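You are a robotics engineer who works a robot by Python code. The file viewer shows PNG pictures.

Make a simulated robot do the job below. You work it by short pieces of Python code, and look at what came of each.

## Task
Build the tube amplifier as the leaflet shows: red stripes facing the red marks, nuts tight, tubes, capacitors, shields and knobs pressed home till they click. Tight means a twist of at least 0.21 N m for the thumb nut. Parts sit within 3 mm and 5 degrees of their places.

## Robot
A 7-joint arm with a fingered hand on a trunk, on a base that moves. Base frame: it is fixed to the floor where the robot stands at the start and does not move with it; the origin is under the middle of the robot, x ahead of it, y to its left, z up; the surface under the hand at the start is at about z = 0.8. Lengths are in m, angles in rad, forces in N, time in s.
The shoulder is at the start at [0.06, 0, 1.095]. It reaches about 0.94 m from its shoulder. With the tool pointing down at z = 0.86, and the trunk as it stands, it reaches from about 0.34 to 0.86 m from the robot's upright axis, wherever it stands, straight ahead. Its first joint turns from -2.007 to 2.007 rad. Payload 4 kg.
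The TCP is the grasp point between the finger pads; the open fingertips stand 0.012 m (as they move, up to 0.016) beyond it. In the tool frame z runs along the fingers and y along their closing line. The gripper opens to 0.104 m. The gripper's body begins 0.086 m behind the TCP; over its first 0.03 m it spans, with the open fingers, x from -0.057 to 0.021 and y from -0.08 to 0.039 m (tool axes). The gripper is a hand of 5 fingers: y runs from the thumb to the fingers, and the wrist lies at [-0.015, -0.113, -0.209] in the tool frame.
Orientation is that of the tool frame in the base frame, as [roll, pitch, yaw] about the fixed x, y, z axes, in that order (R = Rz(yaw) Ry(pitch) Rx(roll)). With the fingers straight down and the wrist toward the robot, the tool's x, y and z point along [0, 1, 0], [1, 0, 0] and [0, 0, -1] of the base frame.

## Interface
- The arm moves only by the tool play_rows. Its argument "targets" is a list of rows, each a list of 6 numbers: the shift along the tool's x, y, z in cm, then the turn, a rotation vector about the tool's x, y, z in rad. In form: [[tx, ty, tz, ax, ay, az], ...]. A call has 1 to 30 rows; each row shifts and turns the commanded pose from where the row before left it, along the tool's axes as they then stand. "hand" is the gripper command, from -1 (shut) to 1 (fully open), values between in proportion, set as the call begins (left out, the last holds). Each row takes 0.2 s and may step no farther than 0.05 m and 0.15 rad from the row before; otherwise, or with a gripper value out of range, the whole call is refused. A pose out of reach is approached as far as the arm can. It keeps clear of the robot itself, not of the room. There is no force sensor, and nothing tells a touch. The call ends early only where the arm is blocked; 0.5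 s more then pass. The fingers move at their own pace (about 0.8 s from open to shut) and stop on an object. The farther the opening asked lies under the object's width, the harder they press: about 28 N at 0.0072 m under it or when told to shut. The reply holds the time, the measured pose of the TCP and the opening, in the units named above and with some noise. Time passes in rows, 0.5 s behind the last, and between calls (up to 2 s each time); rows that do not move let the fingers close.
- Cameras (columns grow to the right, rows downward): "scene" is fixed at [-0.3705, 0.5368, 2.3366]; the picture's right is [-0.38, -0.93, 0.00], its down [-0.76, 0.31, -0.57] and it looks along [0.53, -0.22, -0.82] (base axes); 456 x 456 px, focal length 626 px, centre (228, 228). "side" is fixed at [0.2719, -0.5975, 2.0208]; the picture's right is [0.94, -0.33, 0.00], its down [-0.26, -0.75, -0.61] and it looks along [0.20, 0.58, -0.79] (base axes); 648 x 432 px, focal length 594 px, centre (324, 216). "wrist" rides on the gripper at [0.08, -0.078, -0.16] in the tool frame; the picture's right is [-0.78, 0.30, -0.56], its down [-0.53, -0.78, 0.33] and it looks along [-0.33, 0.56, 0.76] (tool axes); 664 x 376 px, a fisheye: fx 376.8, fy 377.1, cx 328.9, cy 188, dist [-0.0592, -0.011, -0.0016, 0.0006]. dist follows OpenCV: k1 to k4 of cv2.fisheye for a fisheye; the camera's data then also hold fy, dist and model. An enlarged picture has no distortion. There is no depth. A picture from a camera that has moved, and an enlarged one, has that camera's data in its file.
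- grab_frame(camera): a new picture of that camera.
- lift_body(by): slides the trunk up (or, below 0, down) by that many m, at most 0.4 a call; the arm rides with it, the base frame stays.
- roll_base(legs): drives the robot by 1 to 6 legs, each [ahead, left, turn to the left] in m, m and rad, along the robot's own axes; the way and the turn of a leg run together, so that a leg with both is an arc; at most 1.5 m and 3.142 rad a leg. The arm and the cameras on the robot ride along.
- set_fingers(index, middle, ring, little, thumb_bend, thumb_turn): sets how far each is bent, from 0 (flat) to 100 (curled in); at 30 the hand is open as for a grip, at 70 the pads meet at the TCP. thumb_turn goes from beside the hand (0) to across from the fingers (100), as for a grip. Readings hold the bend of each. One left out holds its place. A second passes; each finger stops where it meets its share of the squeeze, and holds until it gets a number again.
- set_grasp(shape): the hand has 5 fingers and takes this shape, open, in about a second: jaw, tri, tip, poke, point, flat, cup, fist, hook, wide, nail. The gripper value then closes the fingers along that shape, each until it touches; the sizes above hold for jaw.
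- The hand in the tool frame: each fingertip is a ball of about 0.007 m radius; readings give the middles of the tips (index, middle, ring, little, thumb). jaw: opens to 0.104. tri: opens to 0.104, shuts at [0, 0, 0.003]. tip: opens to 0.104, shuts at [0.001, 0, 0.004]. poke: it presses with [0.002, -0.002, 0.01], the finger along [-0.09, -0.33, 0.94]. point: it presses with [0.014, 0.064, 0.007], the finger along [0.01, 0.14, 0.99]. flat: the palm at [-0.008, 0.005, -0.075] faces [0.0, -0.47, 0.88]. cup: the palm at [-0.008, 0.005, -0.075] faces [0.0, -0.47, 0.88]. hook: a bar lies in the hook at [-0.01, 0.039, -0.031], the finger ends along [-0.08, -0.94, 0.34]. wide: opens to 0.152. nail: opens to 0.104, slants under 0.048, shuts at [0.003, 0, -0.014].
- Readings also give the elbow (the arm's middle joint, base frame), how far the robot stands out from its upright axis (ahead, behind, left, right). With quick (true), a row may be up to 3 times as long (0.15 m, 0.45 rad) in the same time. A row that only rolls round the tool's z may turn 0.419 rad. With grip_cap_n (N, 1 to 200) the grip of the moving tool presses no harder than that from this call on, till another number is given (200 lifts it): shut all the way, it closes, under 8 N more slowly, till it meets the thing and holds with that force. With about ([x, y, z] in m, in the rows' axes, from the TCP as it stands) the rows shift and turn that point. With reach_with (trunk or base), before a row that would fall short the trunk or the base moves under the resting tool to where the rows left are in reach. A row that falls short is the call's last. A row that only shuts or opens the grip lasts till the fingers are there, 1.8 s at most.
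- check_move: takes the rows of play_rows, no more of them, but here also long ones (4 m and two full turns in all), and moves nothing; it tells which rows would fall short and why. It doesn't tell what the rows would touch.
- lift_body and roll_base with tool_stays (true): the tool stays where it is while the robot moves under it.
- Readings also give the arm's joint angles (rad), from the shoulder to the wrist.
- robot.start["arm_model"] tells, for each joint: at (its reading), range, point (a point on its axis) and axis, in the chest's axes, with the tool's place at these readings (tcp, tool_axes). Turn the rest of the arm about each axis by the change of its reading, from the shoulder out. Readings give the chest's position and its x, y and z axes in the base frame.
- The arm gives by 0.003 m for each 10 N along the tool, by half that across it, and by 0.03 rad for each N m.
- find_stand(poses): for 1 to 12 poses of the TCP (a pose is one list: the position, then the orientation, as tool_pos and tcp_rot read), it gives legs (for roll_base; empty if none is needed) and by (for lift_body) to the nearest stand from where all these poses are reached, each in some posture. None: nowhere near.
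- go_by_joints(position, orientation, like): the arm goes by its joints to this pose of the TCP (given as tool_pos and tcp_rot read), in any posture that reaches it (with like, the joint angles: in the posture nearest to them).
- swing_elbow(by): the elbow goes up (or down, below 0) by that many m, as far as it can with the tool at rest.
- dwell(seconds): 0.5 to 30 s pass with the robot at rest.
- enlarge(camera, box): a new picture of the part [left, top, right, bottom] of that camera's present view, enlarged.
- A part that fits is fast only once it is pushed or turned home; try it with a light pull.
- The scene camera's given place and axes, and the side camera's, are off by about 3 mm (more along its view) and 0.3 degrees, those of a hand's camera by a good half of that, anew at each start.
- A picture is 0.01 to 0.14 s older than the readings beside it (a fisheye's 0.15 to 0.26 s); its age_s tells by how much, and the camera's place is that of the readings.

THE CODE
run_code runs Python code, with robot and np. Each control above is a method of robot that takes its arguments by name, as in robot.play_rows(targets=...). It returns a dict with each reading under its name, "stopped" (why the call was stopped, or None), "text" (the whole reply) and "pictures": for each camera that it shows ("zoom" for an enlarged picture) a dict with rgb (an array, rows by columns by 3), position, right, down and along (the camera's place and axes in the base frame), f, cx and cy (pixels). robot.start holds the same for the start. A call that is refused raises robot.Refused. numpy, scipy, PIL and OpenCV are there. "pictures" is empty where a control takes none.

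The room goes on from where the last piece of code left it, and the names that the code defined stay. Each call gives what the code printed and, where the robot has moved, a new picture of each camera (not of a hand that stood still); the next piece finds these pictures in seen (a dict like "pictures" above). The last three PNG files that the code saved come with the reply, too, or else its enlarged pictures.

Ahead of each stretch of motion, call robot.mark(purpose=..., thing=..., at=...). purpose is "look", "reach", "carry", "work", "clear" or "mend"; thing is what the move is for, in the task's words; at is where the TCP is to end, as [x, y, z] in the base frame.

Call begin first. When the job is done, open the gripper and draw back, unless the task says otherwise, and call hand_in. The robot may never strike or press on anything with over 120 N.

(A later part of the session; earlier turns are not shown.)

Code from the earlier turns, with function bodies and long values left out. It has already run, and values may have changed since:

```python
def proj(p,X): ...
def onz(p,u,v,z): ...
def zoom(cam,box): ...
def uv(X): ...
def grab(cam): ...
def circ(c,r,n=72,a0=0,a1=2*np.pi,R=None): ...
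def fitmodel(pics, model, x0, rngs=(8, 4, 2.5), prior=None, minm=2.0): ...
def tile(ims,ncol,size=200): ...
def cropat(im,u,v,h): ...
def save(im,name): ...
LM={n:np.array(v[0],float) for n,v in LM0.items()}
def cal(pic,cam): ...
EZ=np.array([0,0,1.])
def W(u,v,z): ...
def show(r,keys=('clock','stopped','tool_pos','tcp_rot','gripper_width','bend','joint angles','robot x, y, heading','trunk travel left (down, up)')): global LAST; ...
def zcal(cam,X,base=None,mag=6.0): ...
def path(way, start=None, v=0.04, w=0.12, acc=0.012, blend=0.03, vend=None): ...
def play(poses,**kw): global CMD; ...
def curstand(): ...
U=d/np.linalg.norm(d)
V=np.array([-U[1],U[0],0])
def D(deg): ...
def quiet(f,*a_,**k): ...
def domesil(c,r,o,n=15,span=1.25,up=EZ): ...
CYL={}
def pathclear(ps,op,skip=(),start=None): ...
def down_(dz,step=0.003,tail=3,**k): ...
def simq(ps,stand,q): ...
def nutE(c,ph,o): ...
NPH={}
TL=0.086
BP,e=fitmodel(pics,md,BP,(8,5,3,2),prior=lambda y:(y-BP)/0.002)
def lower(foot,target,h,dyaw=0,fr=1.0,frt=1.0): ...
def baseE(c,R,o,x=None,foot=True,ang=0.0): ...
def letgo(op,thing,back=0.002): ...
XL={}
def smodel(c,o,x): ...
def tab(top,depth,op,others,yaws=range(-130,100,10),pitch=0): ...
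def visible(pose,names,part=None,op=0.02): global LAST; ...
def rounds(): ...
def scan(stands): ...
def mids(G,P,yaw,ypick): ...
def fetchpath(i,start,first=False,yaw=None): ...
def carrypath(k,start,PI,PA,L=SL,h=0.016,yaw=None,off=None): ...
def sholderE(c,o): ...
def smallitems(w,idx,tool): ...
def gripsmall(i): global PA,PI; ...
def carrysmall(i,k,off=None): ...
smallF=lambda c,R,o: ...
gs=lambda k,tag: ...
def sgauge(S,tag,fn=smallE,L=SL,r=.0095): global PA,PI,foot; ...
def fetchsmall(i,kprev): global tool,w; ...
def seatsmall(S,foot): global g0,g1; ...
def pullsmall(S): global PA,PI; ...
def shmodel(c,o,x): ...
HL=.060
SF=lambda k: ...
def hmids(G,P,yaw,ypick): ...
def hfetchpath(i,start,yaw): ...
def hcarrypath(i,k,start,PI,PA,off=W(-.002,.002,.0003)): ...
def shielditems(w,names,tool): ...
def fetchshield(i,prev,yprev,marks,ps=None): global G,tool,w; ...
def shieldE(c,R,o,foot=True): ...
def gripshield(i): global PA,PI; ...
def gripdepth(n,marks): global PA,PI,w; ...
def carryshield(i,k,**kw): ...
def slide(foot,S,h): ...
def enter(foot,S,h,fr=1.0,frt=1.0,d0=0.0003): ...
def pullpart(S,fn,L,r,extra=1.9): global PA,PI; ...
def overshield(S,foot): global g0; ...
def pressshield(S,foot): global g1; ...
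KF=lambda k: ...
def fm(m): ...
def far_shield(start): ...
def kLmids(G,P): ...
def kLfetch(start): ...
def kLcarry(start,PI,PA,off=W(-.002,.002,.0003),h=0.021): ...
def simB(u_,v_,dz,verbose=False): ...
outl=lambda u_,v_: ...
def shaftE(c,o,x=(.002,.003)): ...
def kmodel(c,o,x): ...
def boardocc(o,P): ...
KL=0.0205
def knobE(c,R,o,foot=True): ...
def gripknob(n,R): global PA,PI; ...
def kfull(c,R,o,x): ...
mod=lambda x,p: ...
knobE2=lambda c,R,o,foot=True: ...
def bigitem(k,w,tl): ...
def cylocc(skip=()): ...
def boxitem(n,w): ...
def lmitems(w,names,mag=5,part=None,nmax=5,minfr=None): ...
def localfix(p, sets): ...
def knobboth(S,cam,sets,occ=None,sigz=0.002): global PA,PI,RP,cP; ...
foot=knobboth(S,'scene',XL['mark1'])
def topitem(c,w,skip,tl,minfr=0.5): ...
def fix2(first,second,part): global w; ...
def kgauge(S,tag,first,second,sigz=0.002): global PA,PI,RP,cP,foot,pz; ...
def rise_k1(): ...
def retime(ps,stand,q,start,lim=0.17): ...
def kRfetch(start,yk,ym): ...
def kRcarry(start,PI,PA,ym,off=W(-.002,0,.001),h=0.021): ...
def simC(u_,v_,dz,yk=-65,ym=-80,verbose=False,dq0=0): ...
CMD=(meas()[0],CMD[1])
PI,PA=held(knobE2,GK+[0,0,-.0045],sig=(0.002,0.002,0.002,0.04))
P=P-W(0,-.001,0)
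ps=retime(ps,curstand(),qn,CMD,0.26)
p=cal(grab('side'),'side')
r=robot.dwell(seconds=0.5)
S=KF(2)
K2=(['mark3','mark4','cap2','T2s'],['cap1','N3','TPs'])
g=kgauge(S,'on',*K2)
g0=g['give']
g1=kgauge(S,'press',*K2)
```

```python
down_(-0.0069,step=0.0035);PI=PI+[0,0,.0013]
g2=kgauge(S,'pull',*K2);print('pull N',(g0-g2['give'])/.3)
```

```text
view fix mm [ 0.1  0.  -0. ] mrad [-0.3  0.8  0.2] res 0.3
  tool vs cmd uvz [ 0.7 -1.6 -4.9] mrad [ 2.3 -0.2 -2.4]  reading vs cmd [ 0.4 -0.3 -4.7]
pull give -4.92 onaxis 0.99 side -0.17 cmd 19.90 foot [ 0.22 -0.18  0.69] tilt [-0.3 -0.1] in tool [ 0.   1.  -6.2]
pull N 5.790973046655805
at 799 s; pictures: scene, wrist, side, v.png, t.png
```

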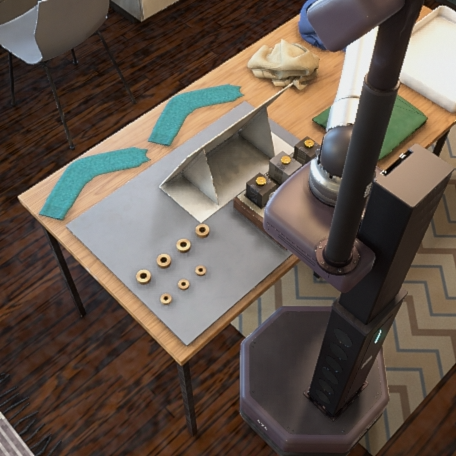

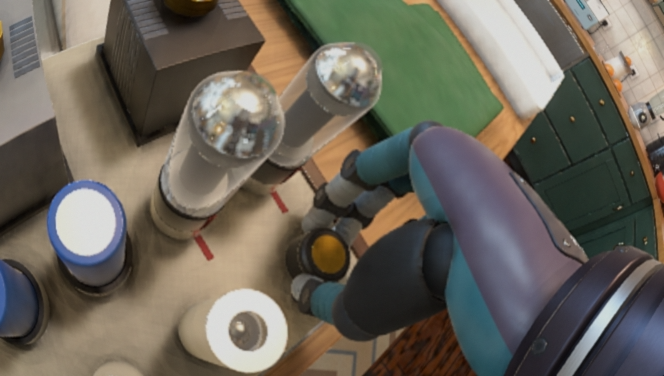

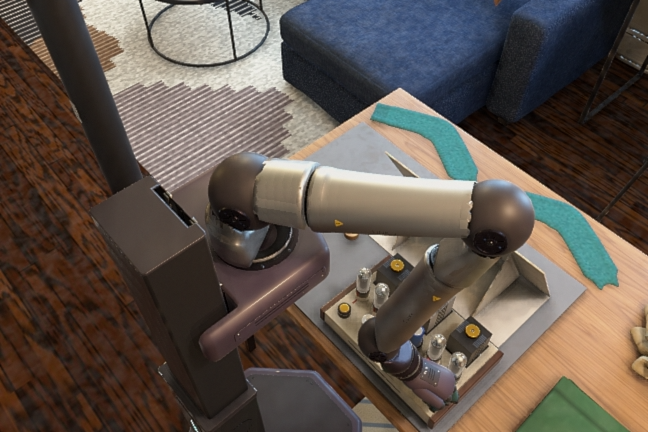

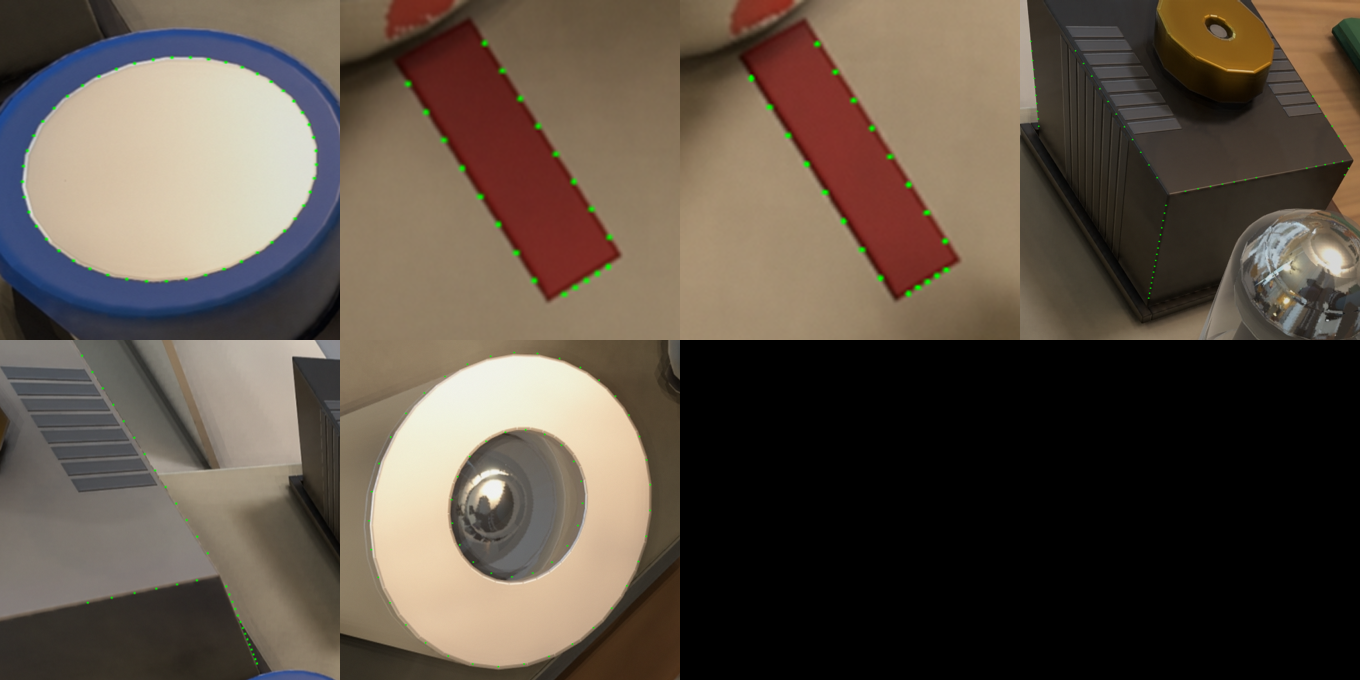

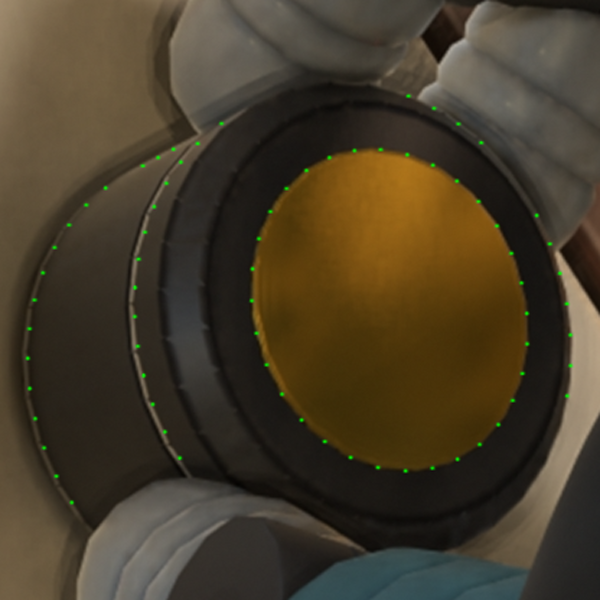

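```python
letgo(0.039,'knob',back=0.0015);g3=kgauge(S,'free',*K2);CYL['k2']=(KF(2)+[0,0,KL+.001],.015,0)
E_=W(0.57,0.56,1.08)
ps1=path([(CMD[0]+W(0,-0.001,0.03),CMD[1],0.018),(CMD[0]+W(0.012,-0.008,0.115),CMD[1])],v=0.03,acc=0.008,blend=0.02)
ps2=path([(W(0.53,0.49,1.04),CMD[1]),(E_,D(-50))],start=ps1[-1],v=0.035,acc=0.01,blend=0.04)
q,m=simq(ps1+ps2,curstand(),np.array(LAST['joint angles']));pc1=pathclear(ps1,.039,('k2','chassis'));pc2=pathclear(ps2,.104,start=ps1[-1]);print(pc1,pc2,fm(m),q.round(2))
assert pc1[0][0]>4 and pc2[0][0]>15 and m['err']<1
robot.mark(purpose='clear',thing='knob',at=[float(x) for x in E_])
quiet(play,ps1);r=play(ps2+[ps2[-1]]*2,hand=1.0)
```

```text
view fix mm [ 0.1  0.  -0.1] mrad [-0.4  0.5  0.1] res 0.34
  tool vs cmd uvz [ 0.7 -1.4 -2.9] mrad [ 2.8 -1.5 -3.7]  reading vs cmd [ 0.7  0.1 -2.7]
free give -2.86 onaxis 0.92 side -0.13 cmd 18.40 foot [ 0.15 -0.13  0.75] tilt [-0.3 -0.1] in tool [-0.1  0.9 -5.7]
[(13.7, 'o4', 'index', 0)] [(53.4, 'o4', 'index', 0)] {'err': 0.08, 'clr': 0.27, 'j6': 0.31, 'dq': 0.11, 'mg': 0.3} [ 1.04  0.71 -0.05  2.06 -0.52 -0.31  0.35]
clock: 804.4 | stopped: None | gripper_width: 0.0974 | bend: [31.0, 30.0, 95.0, 96.0, 34.0, 97.0] | joint angles: [1.096, 0.75, -0.028, 2.012, -0.592, -0.293, 0.391]
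  uvz [0.5722 0.5594 1.0764] err mm [ 0.3 -2.3 -3.6] mrad [-4.3  0.5 -2.4] rows 10
at 804 s; pictures: scene, wrist, side, v.png, t.png
```

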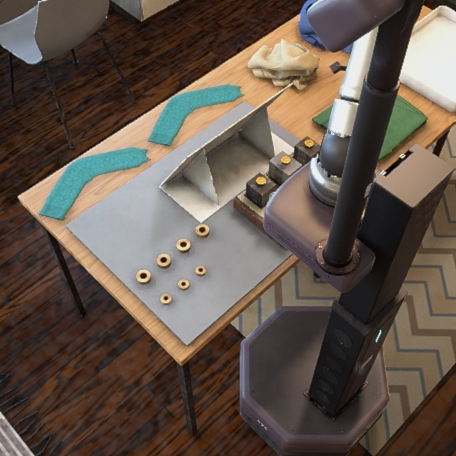

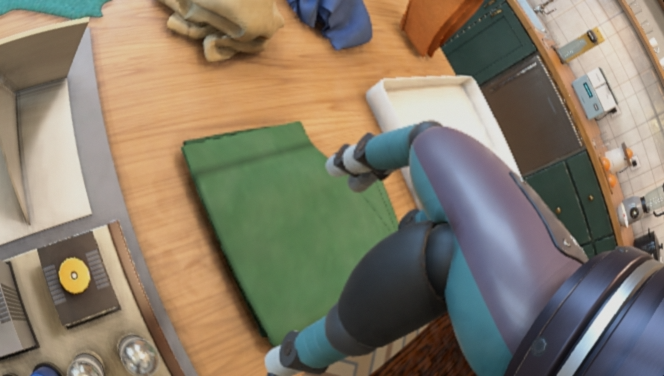

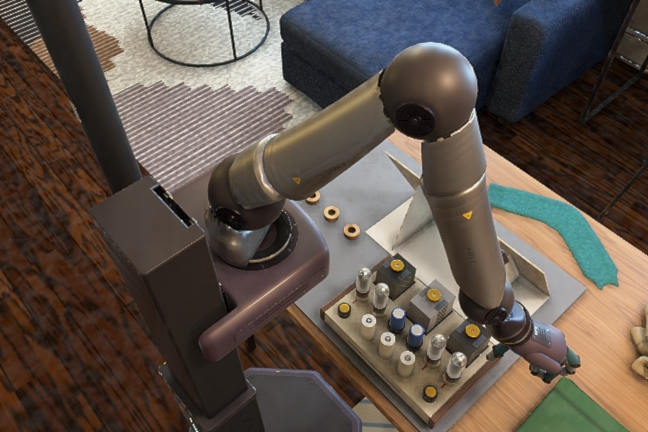

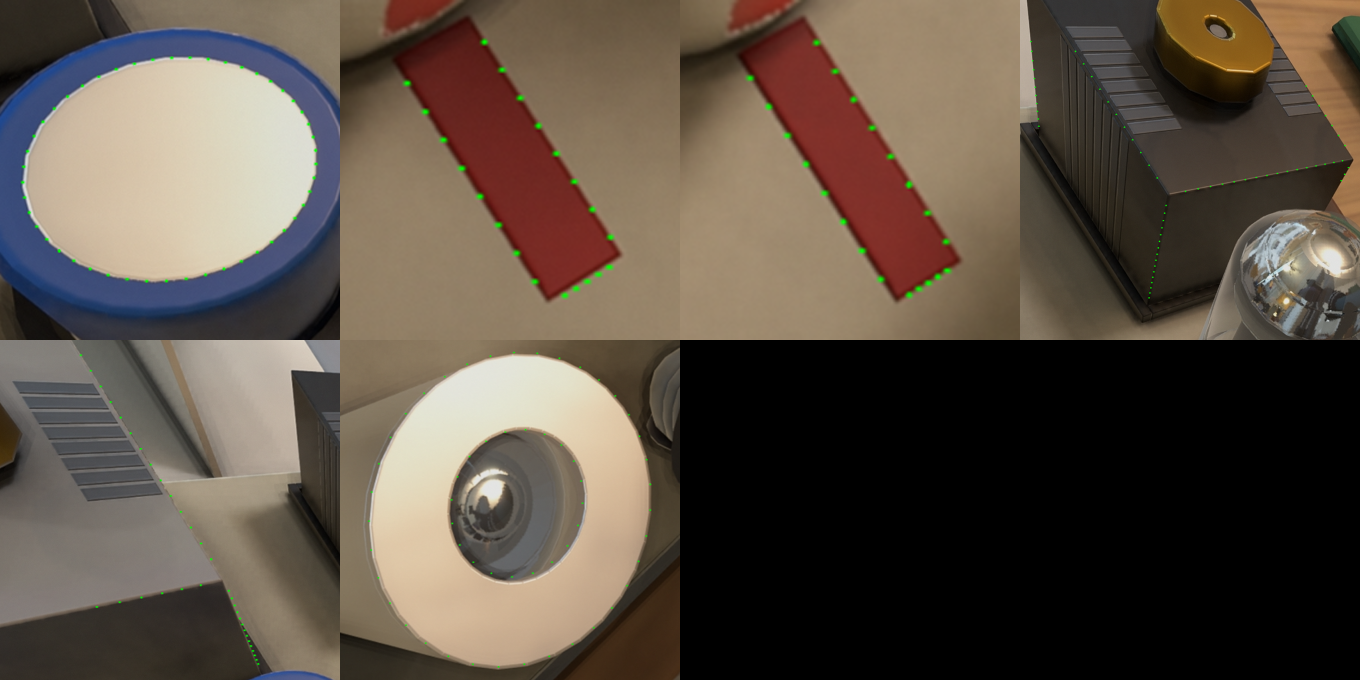

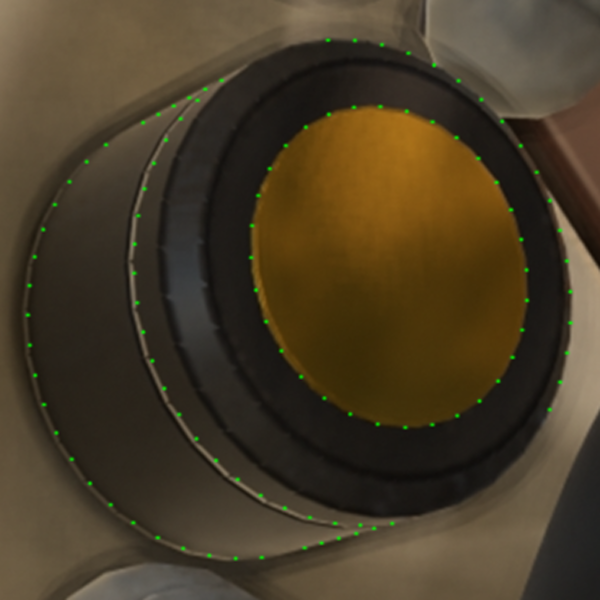

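```python
base=cal(grab('side'),'side')
items={'cap1':(LM['cap1'],lambda c,o:[(*circ(c,.011,36),1)]),'cap2':(LM['cap2'],lambda c,o:[(*circ(c,.011,36),1)])}
for k in(1,2,3): items['shield%d'%k]=(SF(k)+[0,0,HL],lambda c,o:[(*circ(c,.01448,36),0),(*circ(c,.0068,20),0)])
for k in(1,2): items['knob%d'%k]=(KF(k)+[0,0,KL+.001],lambda c,o:[(*circ(c,.0101,32),1)])
for k in(1,2,3,4): items['big%d'%k]=(LM['oct%d'%k]+[0,0,TL],lambda c,o:baseE(c,np.eye(3),o)+domesil(c-[0,0,TL-BP[1]],BP[0],o,15,1.3))
for k in(1,2,3): items['nut%d'%k]=(LM['N%d'%k],(lambda k:lambda c,o:nutE(c,NPH[k],o))(k))
ims=[]
for n,(c,fn) in items.items():
    p=zcal('side',c-[0,0,.03 if n[:3]=='big' else 0],base,6);o=p['position'];hd=np.cross(EZ,c-o);hd/=np.linalg.norm(hd)
    mod=lambda x,q:fn(c+EZ*x[0]+hd*x[1],o)
    x,e=fitmodel([p],mod,[0.,0.],(5,3,2));print('%-8s height %.2f side %.2f res %.2f'%(n,x[0]*1000,x[1]*1000,e))
mk=[]
for k in(1,2,3,4):
    p=zcal('side',LM['oct%d'%k],base,6);c=LM['oct%d'%k]-V*.024-[0,0,.0138];o=p['position'];hd=np.cross(EZ,c-o);hd/=np.linalg.norm(hd)
    x,e=fitmodel([p],lambda x,q:[(s_[0]+EZ*x[0]+hd*x[1],*s_[1:]) for s_ in XL['mark%d'%k]],[0.,0.],(5,3,2));print('mark',k,(x*1000).round(2),round(e,2))
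    ims.append(cropat(p['rgb'],*proj(p,LM['oct%d'%k]-V*.01),110))
save(zoom('side',[315,245,515,435])['rgb'],'f.png');save(tile(ims,4,400),'z.png')
st0=robot.start['pictures'];save(tile([st0['scene']['rgb'],grab('scene')['rgb'],st0['side']['rgb'],base['rgb']],2,700),'y.png')
```

```text
cap1     height 2.15 side -0.69 res 0.24
cap2     height 2.51 side -0.67 res 0.25
shield1  height 1.97 side -0.82 res 0.15
shield2  height 2.28 side -0.78 res 0.14
shield3  height 2.61 side -0.73 res 0.10
knob1    height 1.51 side -0.84 res 0.11
knob2    height 2.74 side -0.63 res 0.12
big1     height 1.31 side -0.71 res 0.41
big2     height 1.77 side -0.65 res 0.39
big3     height 2.58 side -0.63 res 0.41
big4     height 2.88 side -0.52 res 0.43
nut1     height 1.84 side -0.55 res 0.22
nut2     height 2.05 side -0.52 res 0.23
nut3     height 2.59 side -0.41 res 0.20
mark 1 [ 1.5  -0.75] 0.03
mark 2 [0.19 0.66] 0.96
mark 3 [ 2.61 -0.65] 0.11
mark 4 [ 2.88 -0.56] 0.1
Traceback (most recent call last):
  File "code296", line 17, in <module>
    save(zoom('side',[315,245,515,435])['rgb'],'f.png');save(tile(ims,4,400),'z.png')
         ~~~~^^^^^^^^^^^^^^^^^^^^^^^^^^
  File "code3", line 33, in zoom
    return robot.enlarge(camera=cam,box=[float(b) for b in box])['pictures']['zoom']
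           ~~~~~~~~~~~~~^^^^^^^^^^^^^^^^^^^^^^^^^^^^^^^^^^^^^^^^
Refused: 435.0 is not a number from 0 to 432
at 808 s; pictures: 2151_zoom.png, 2152_zoom.png, 2153_zoom.png
```

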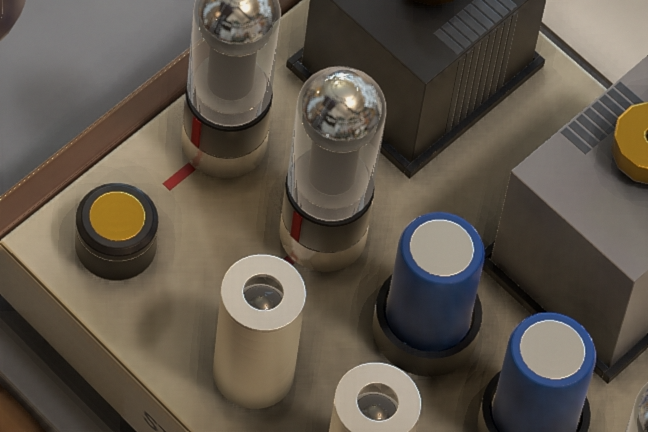

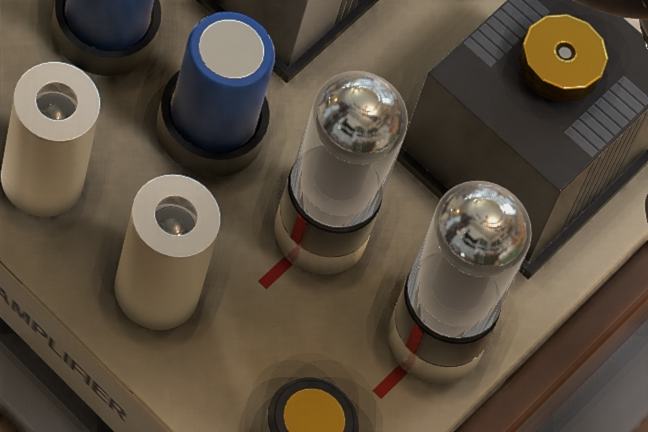

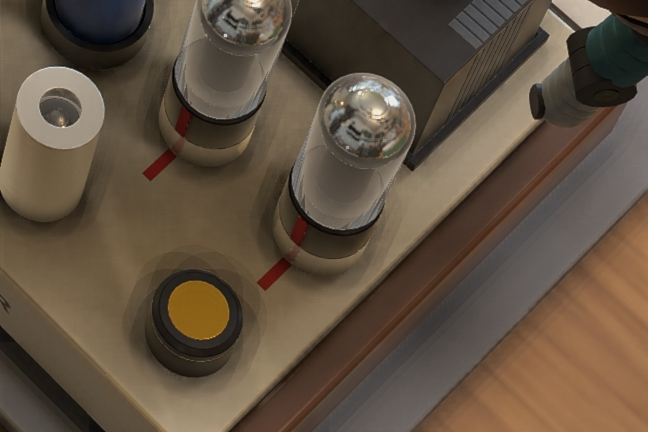

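```python
st0=robot.start['pictures']
save(tile([st0['scene']['rgb'],grab('scene')['rgb'],st0['side']['rgb'],grab('side')['rgb']],2,700),'y.png')
save(zoom('side',[315,240,507,432])['rgb'],'f.png')
```

```text
at 812 s; pictures: y.png, f.png
```

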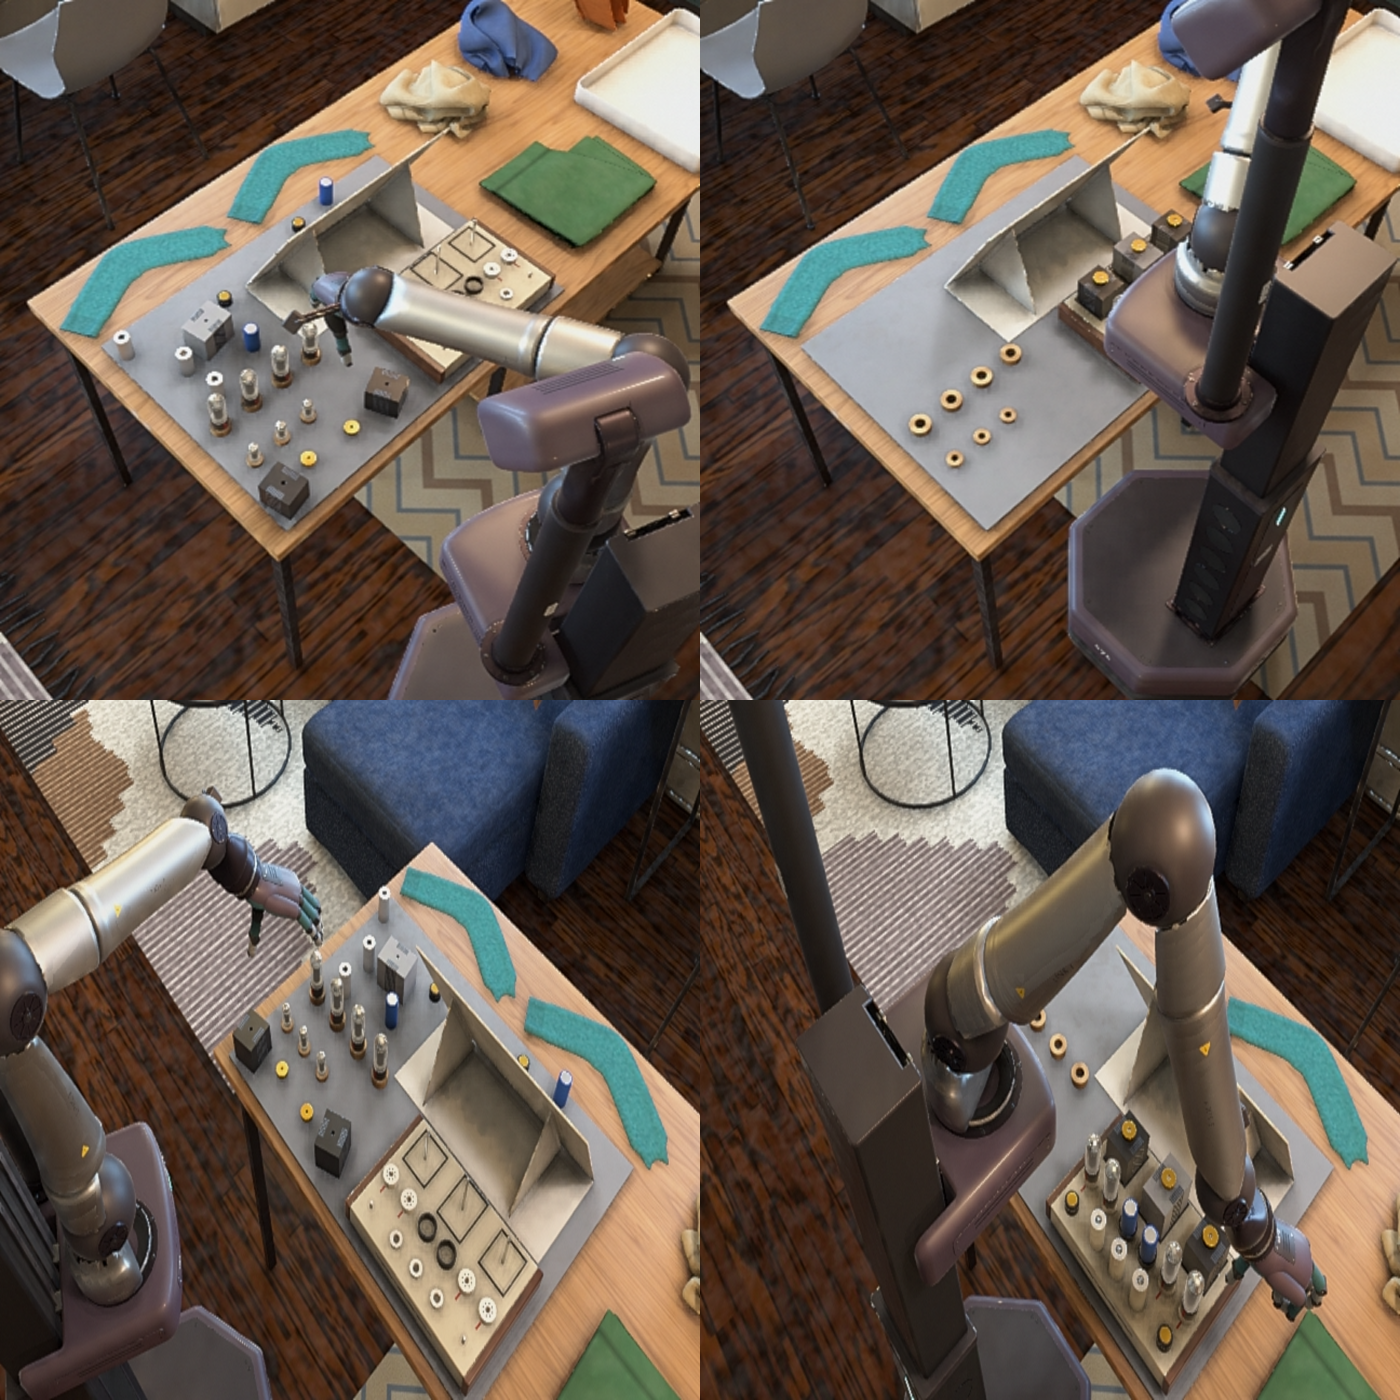

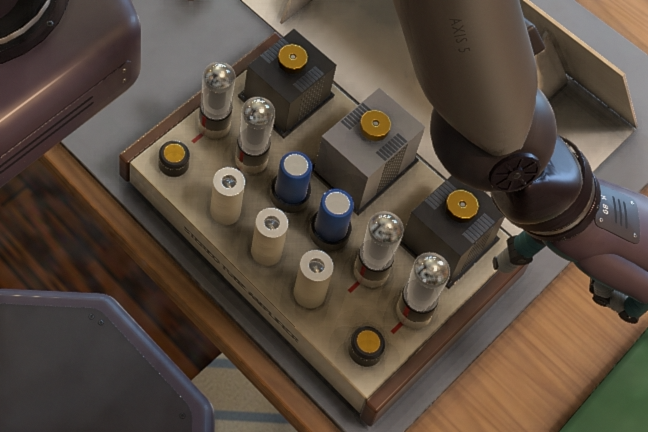

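Request:
hand_in()

```text
Handed in.
```

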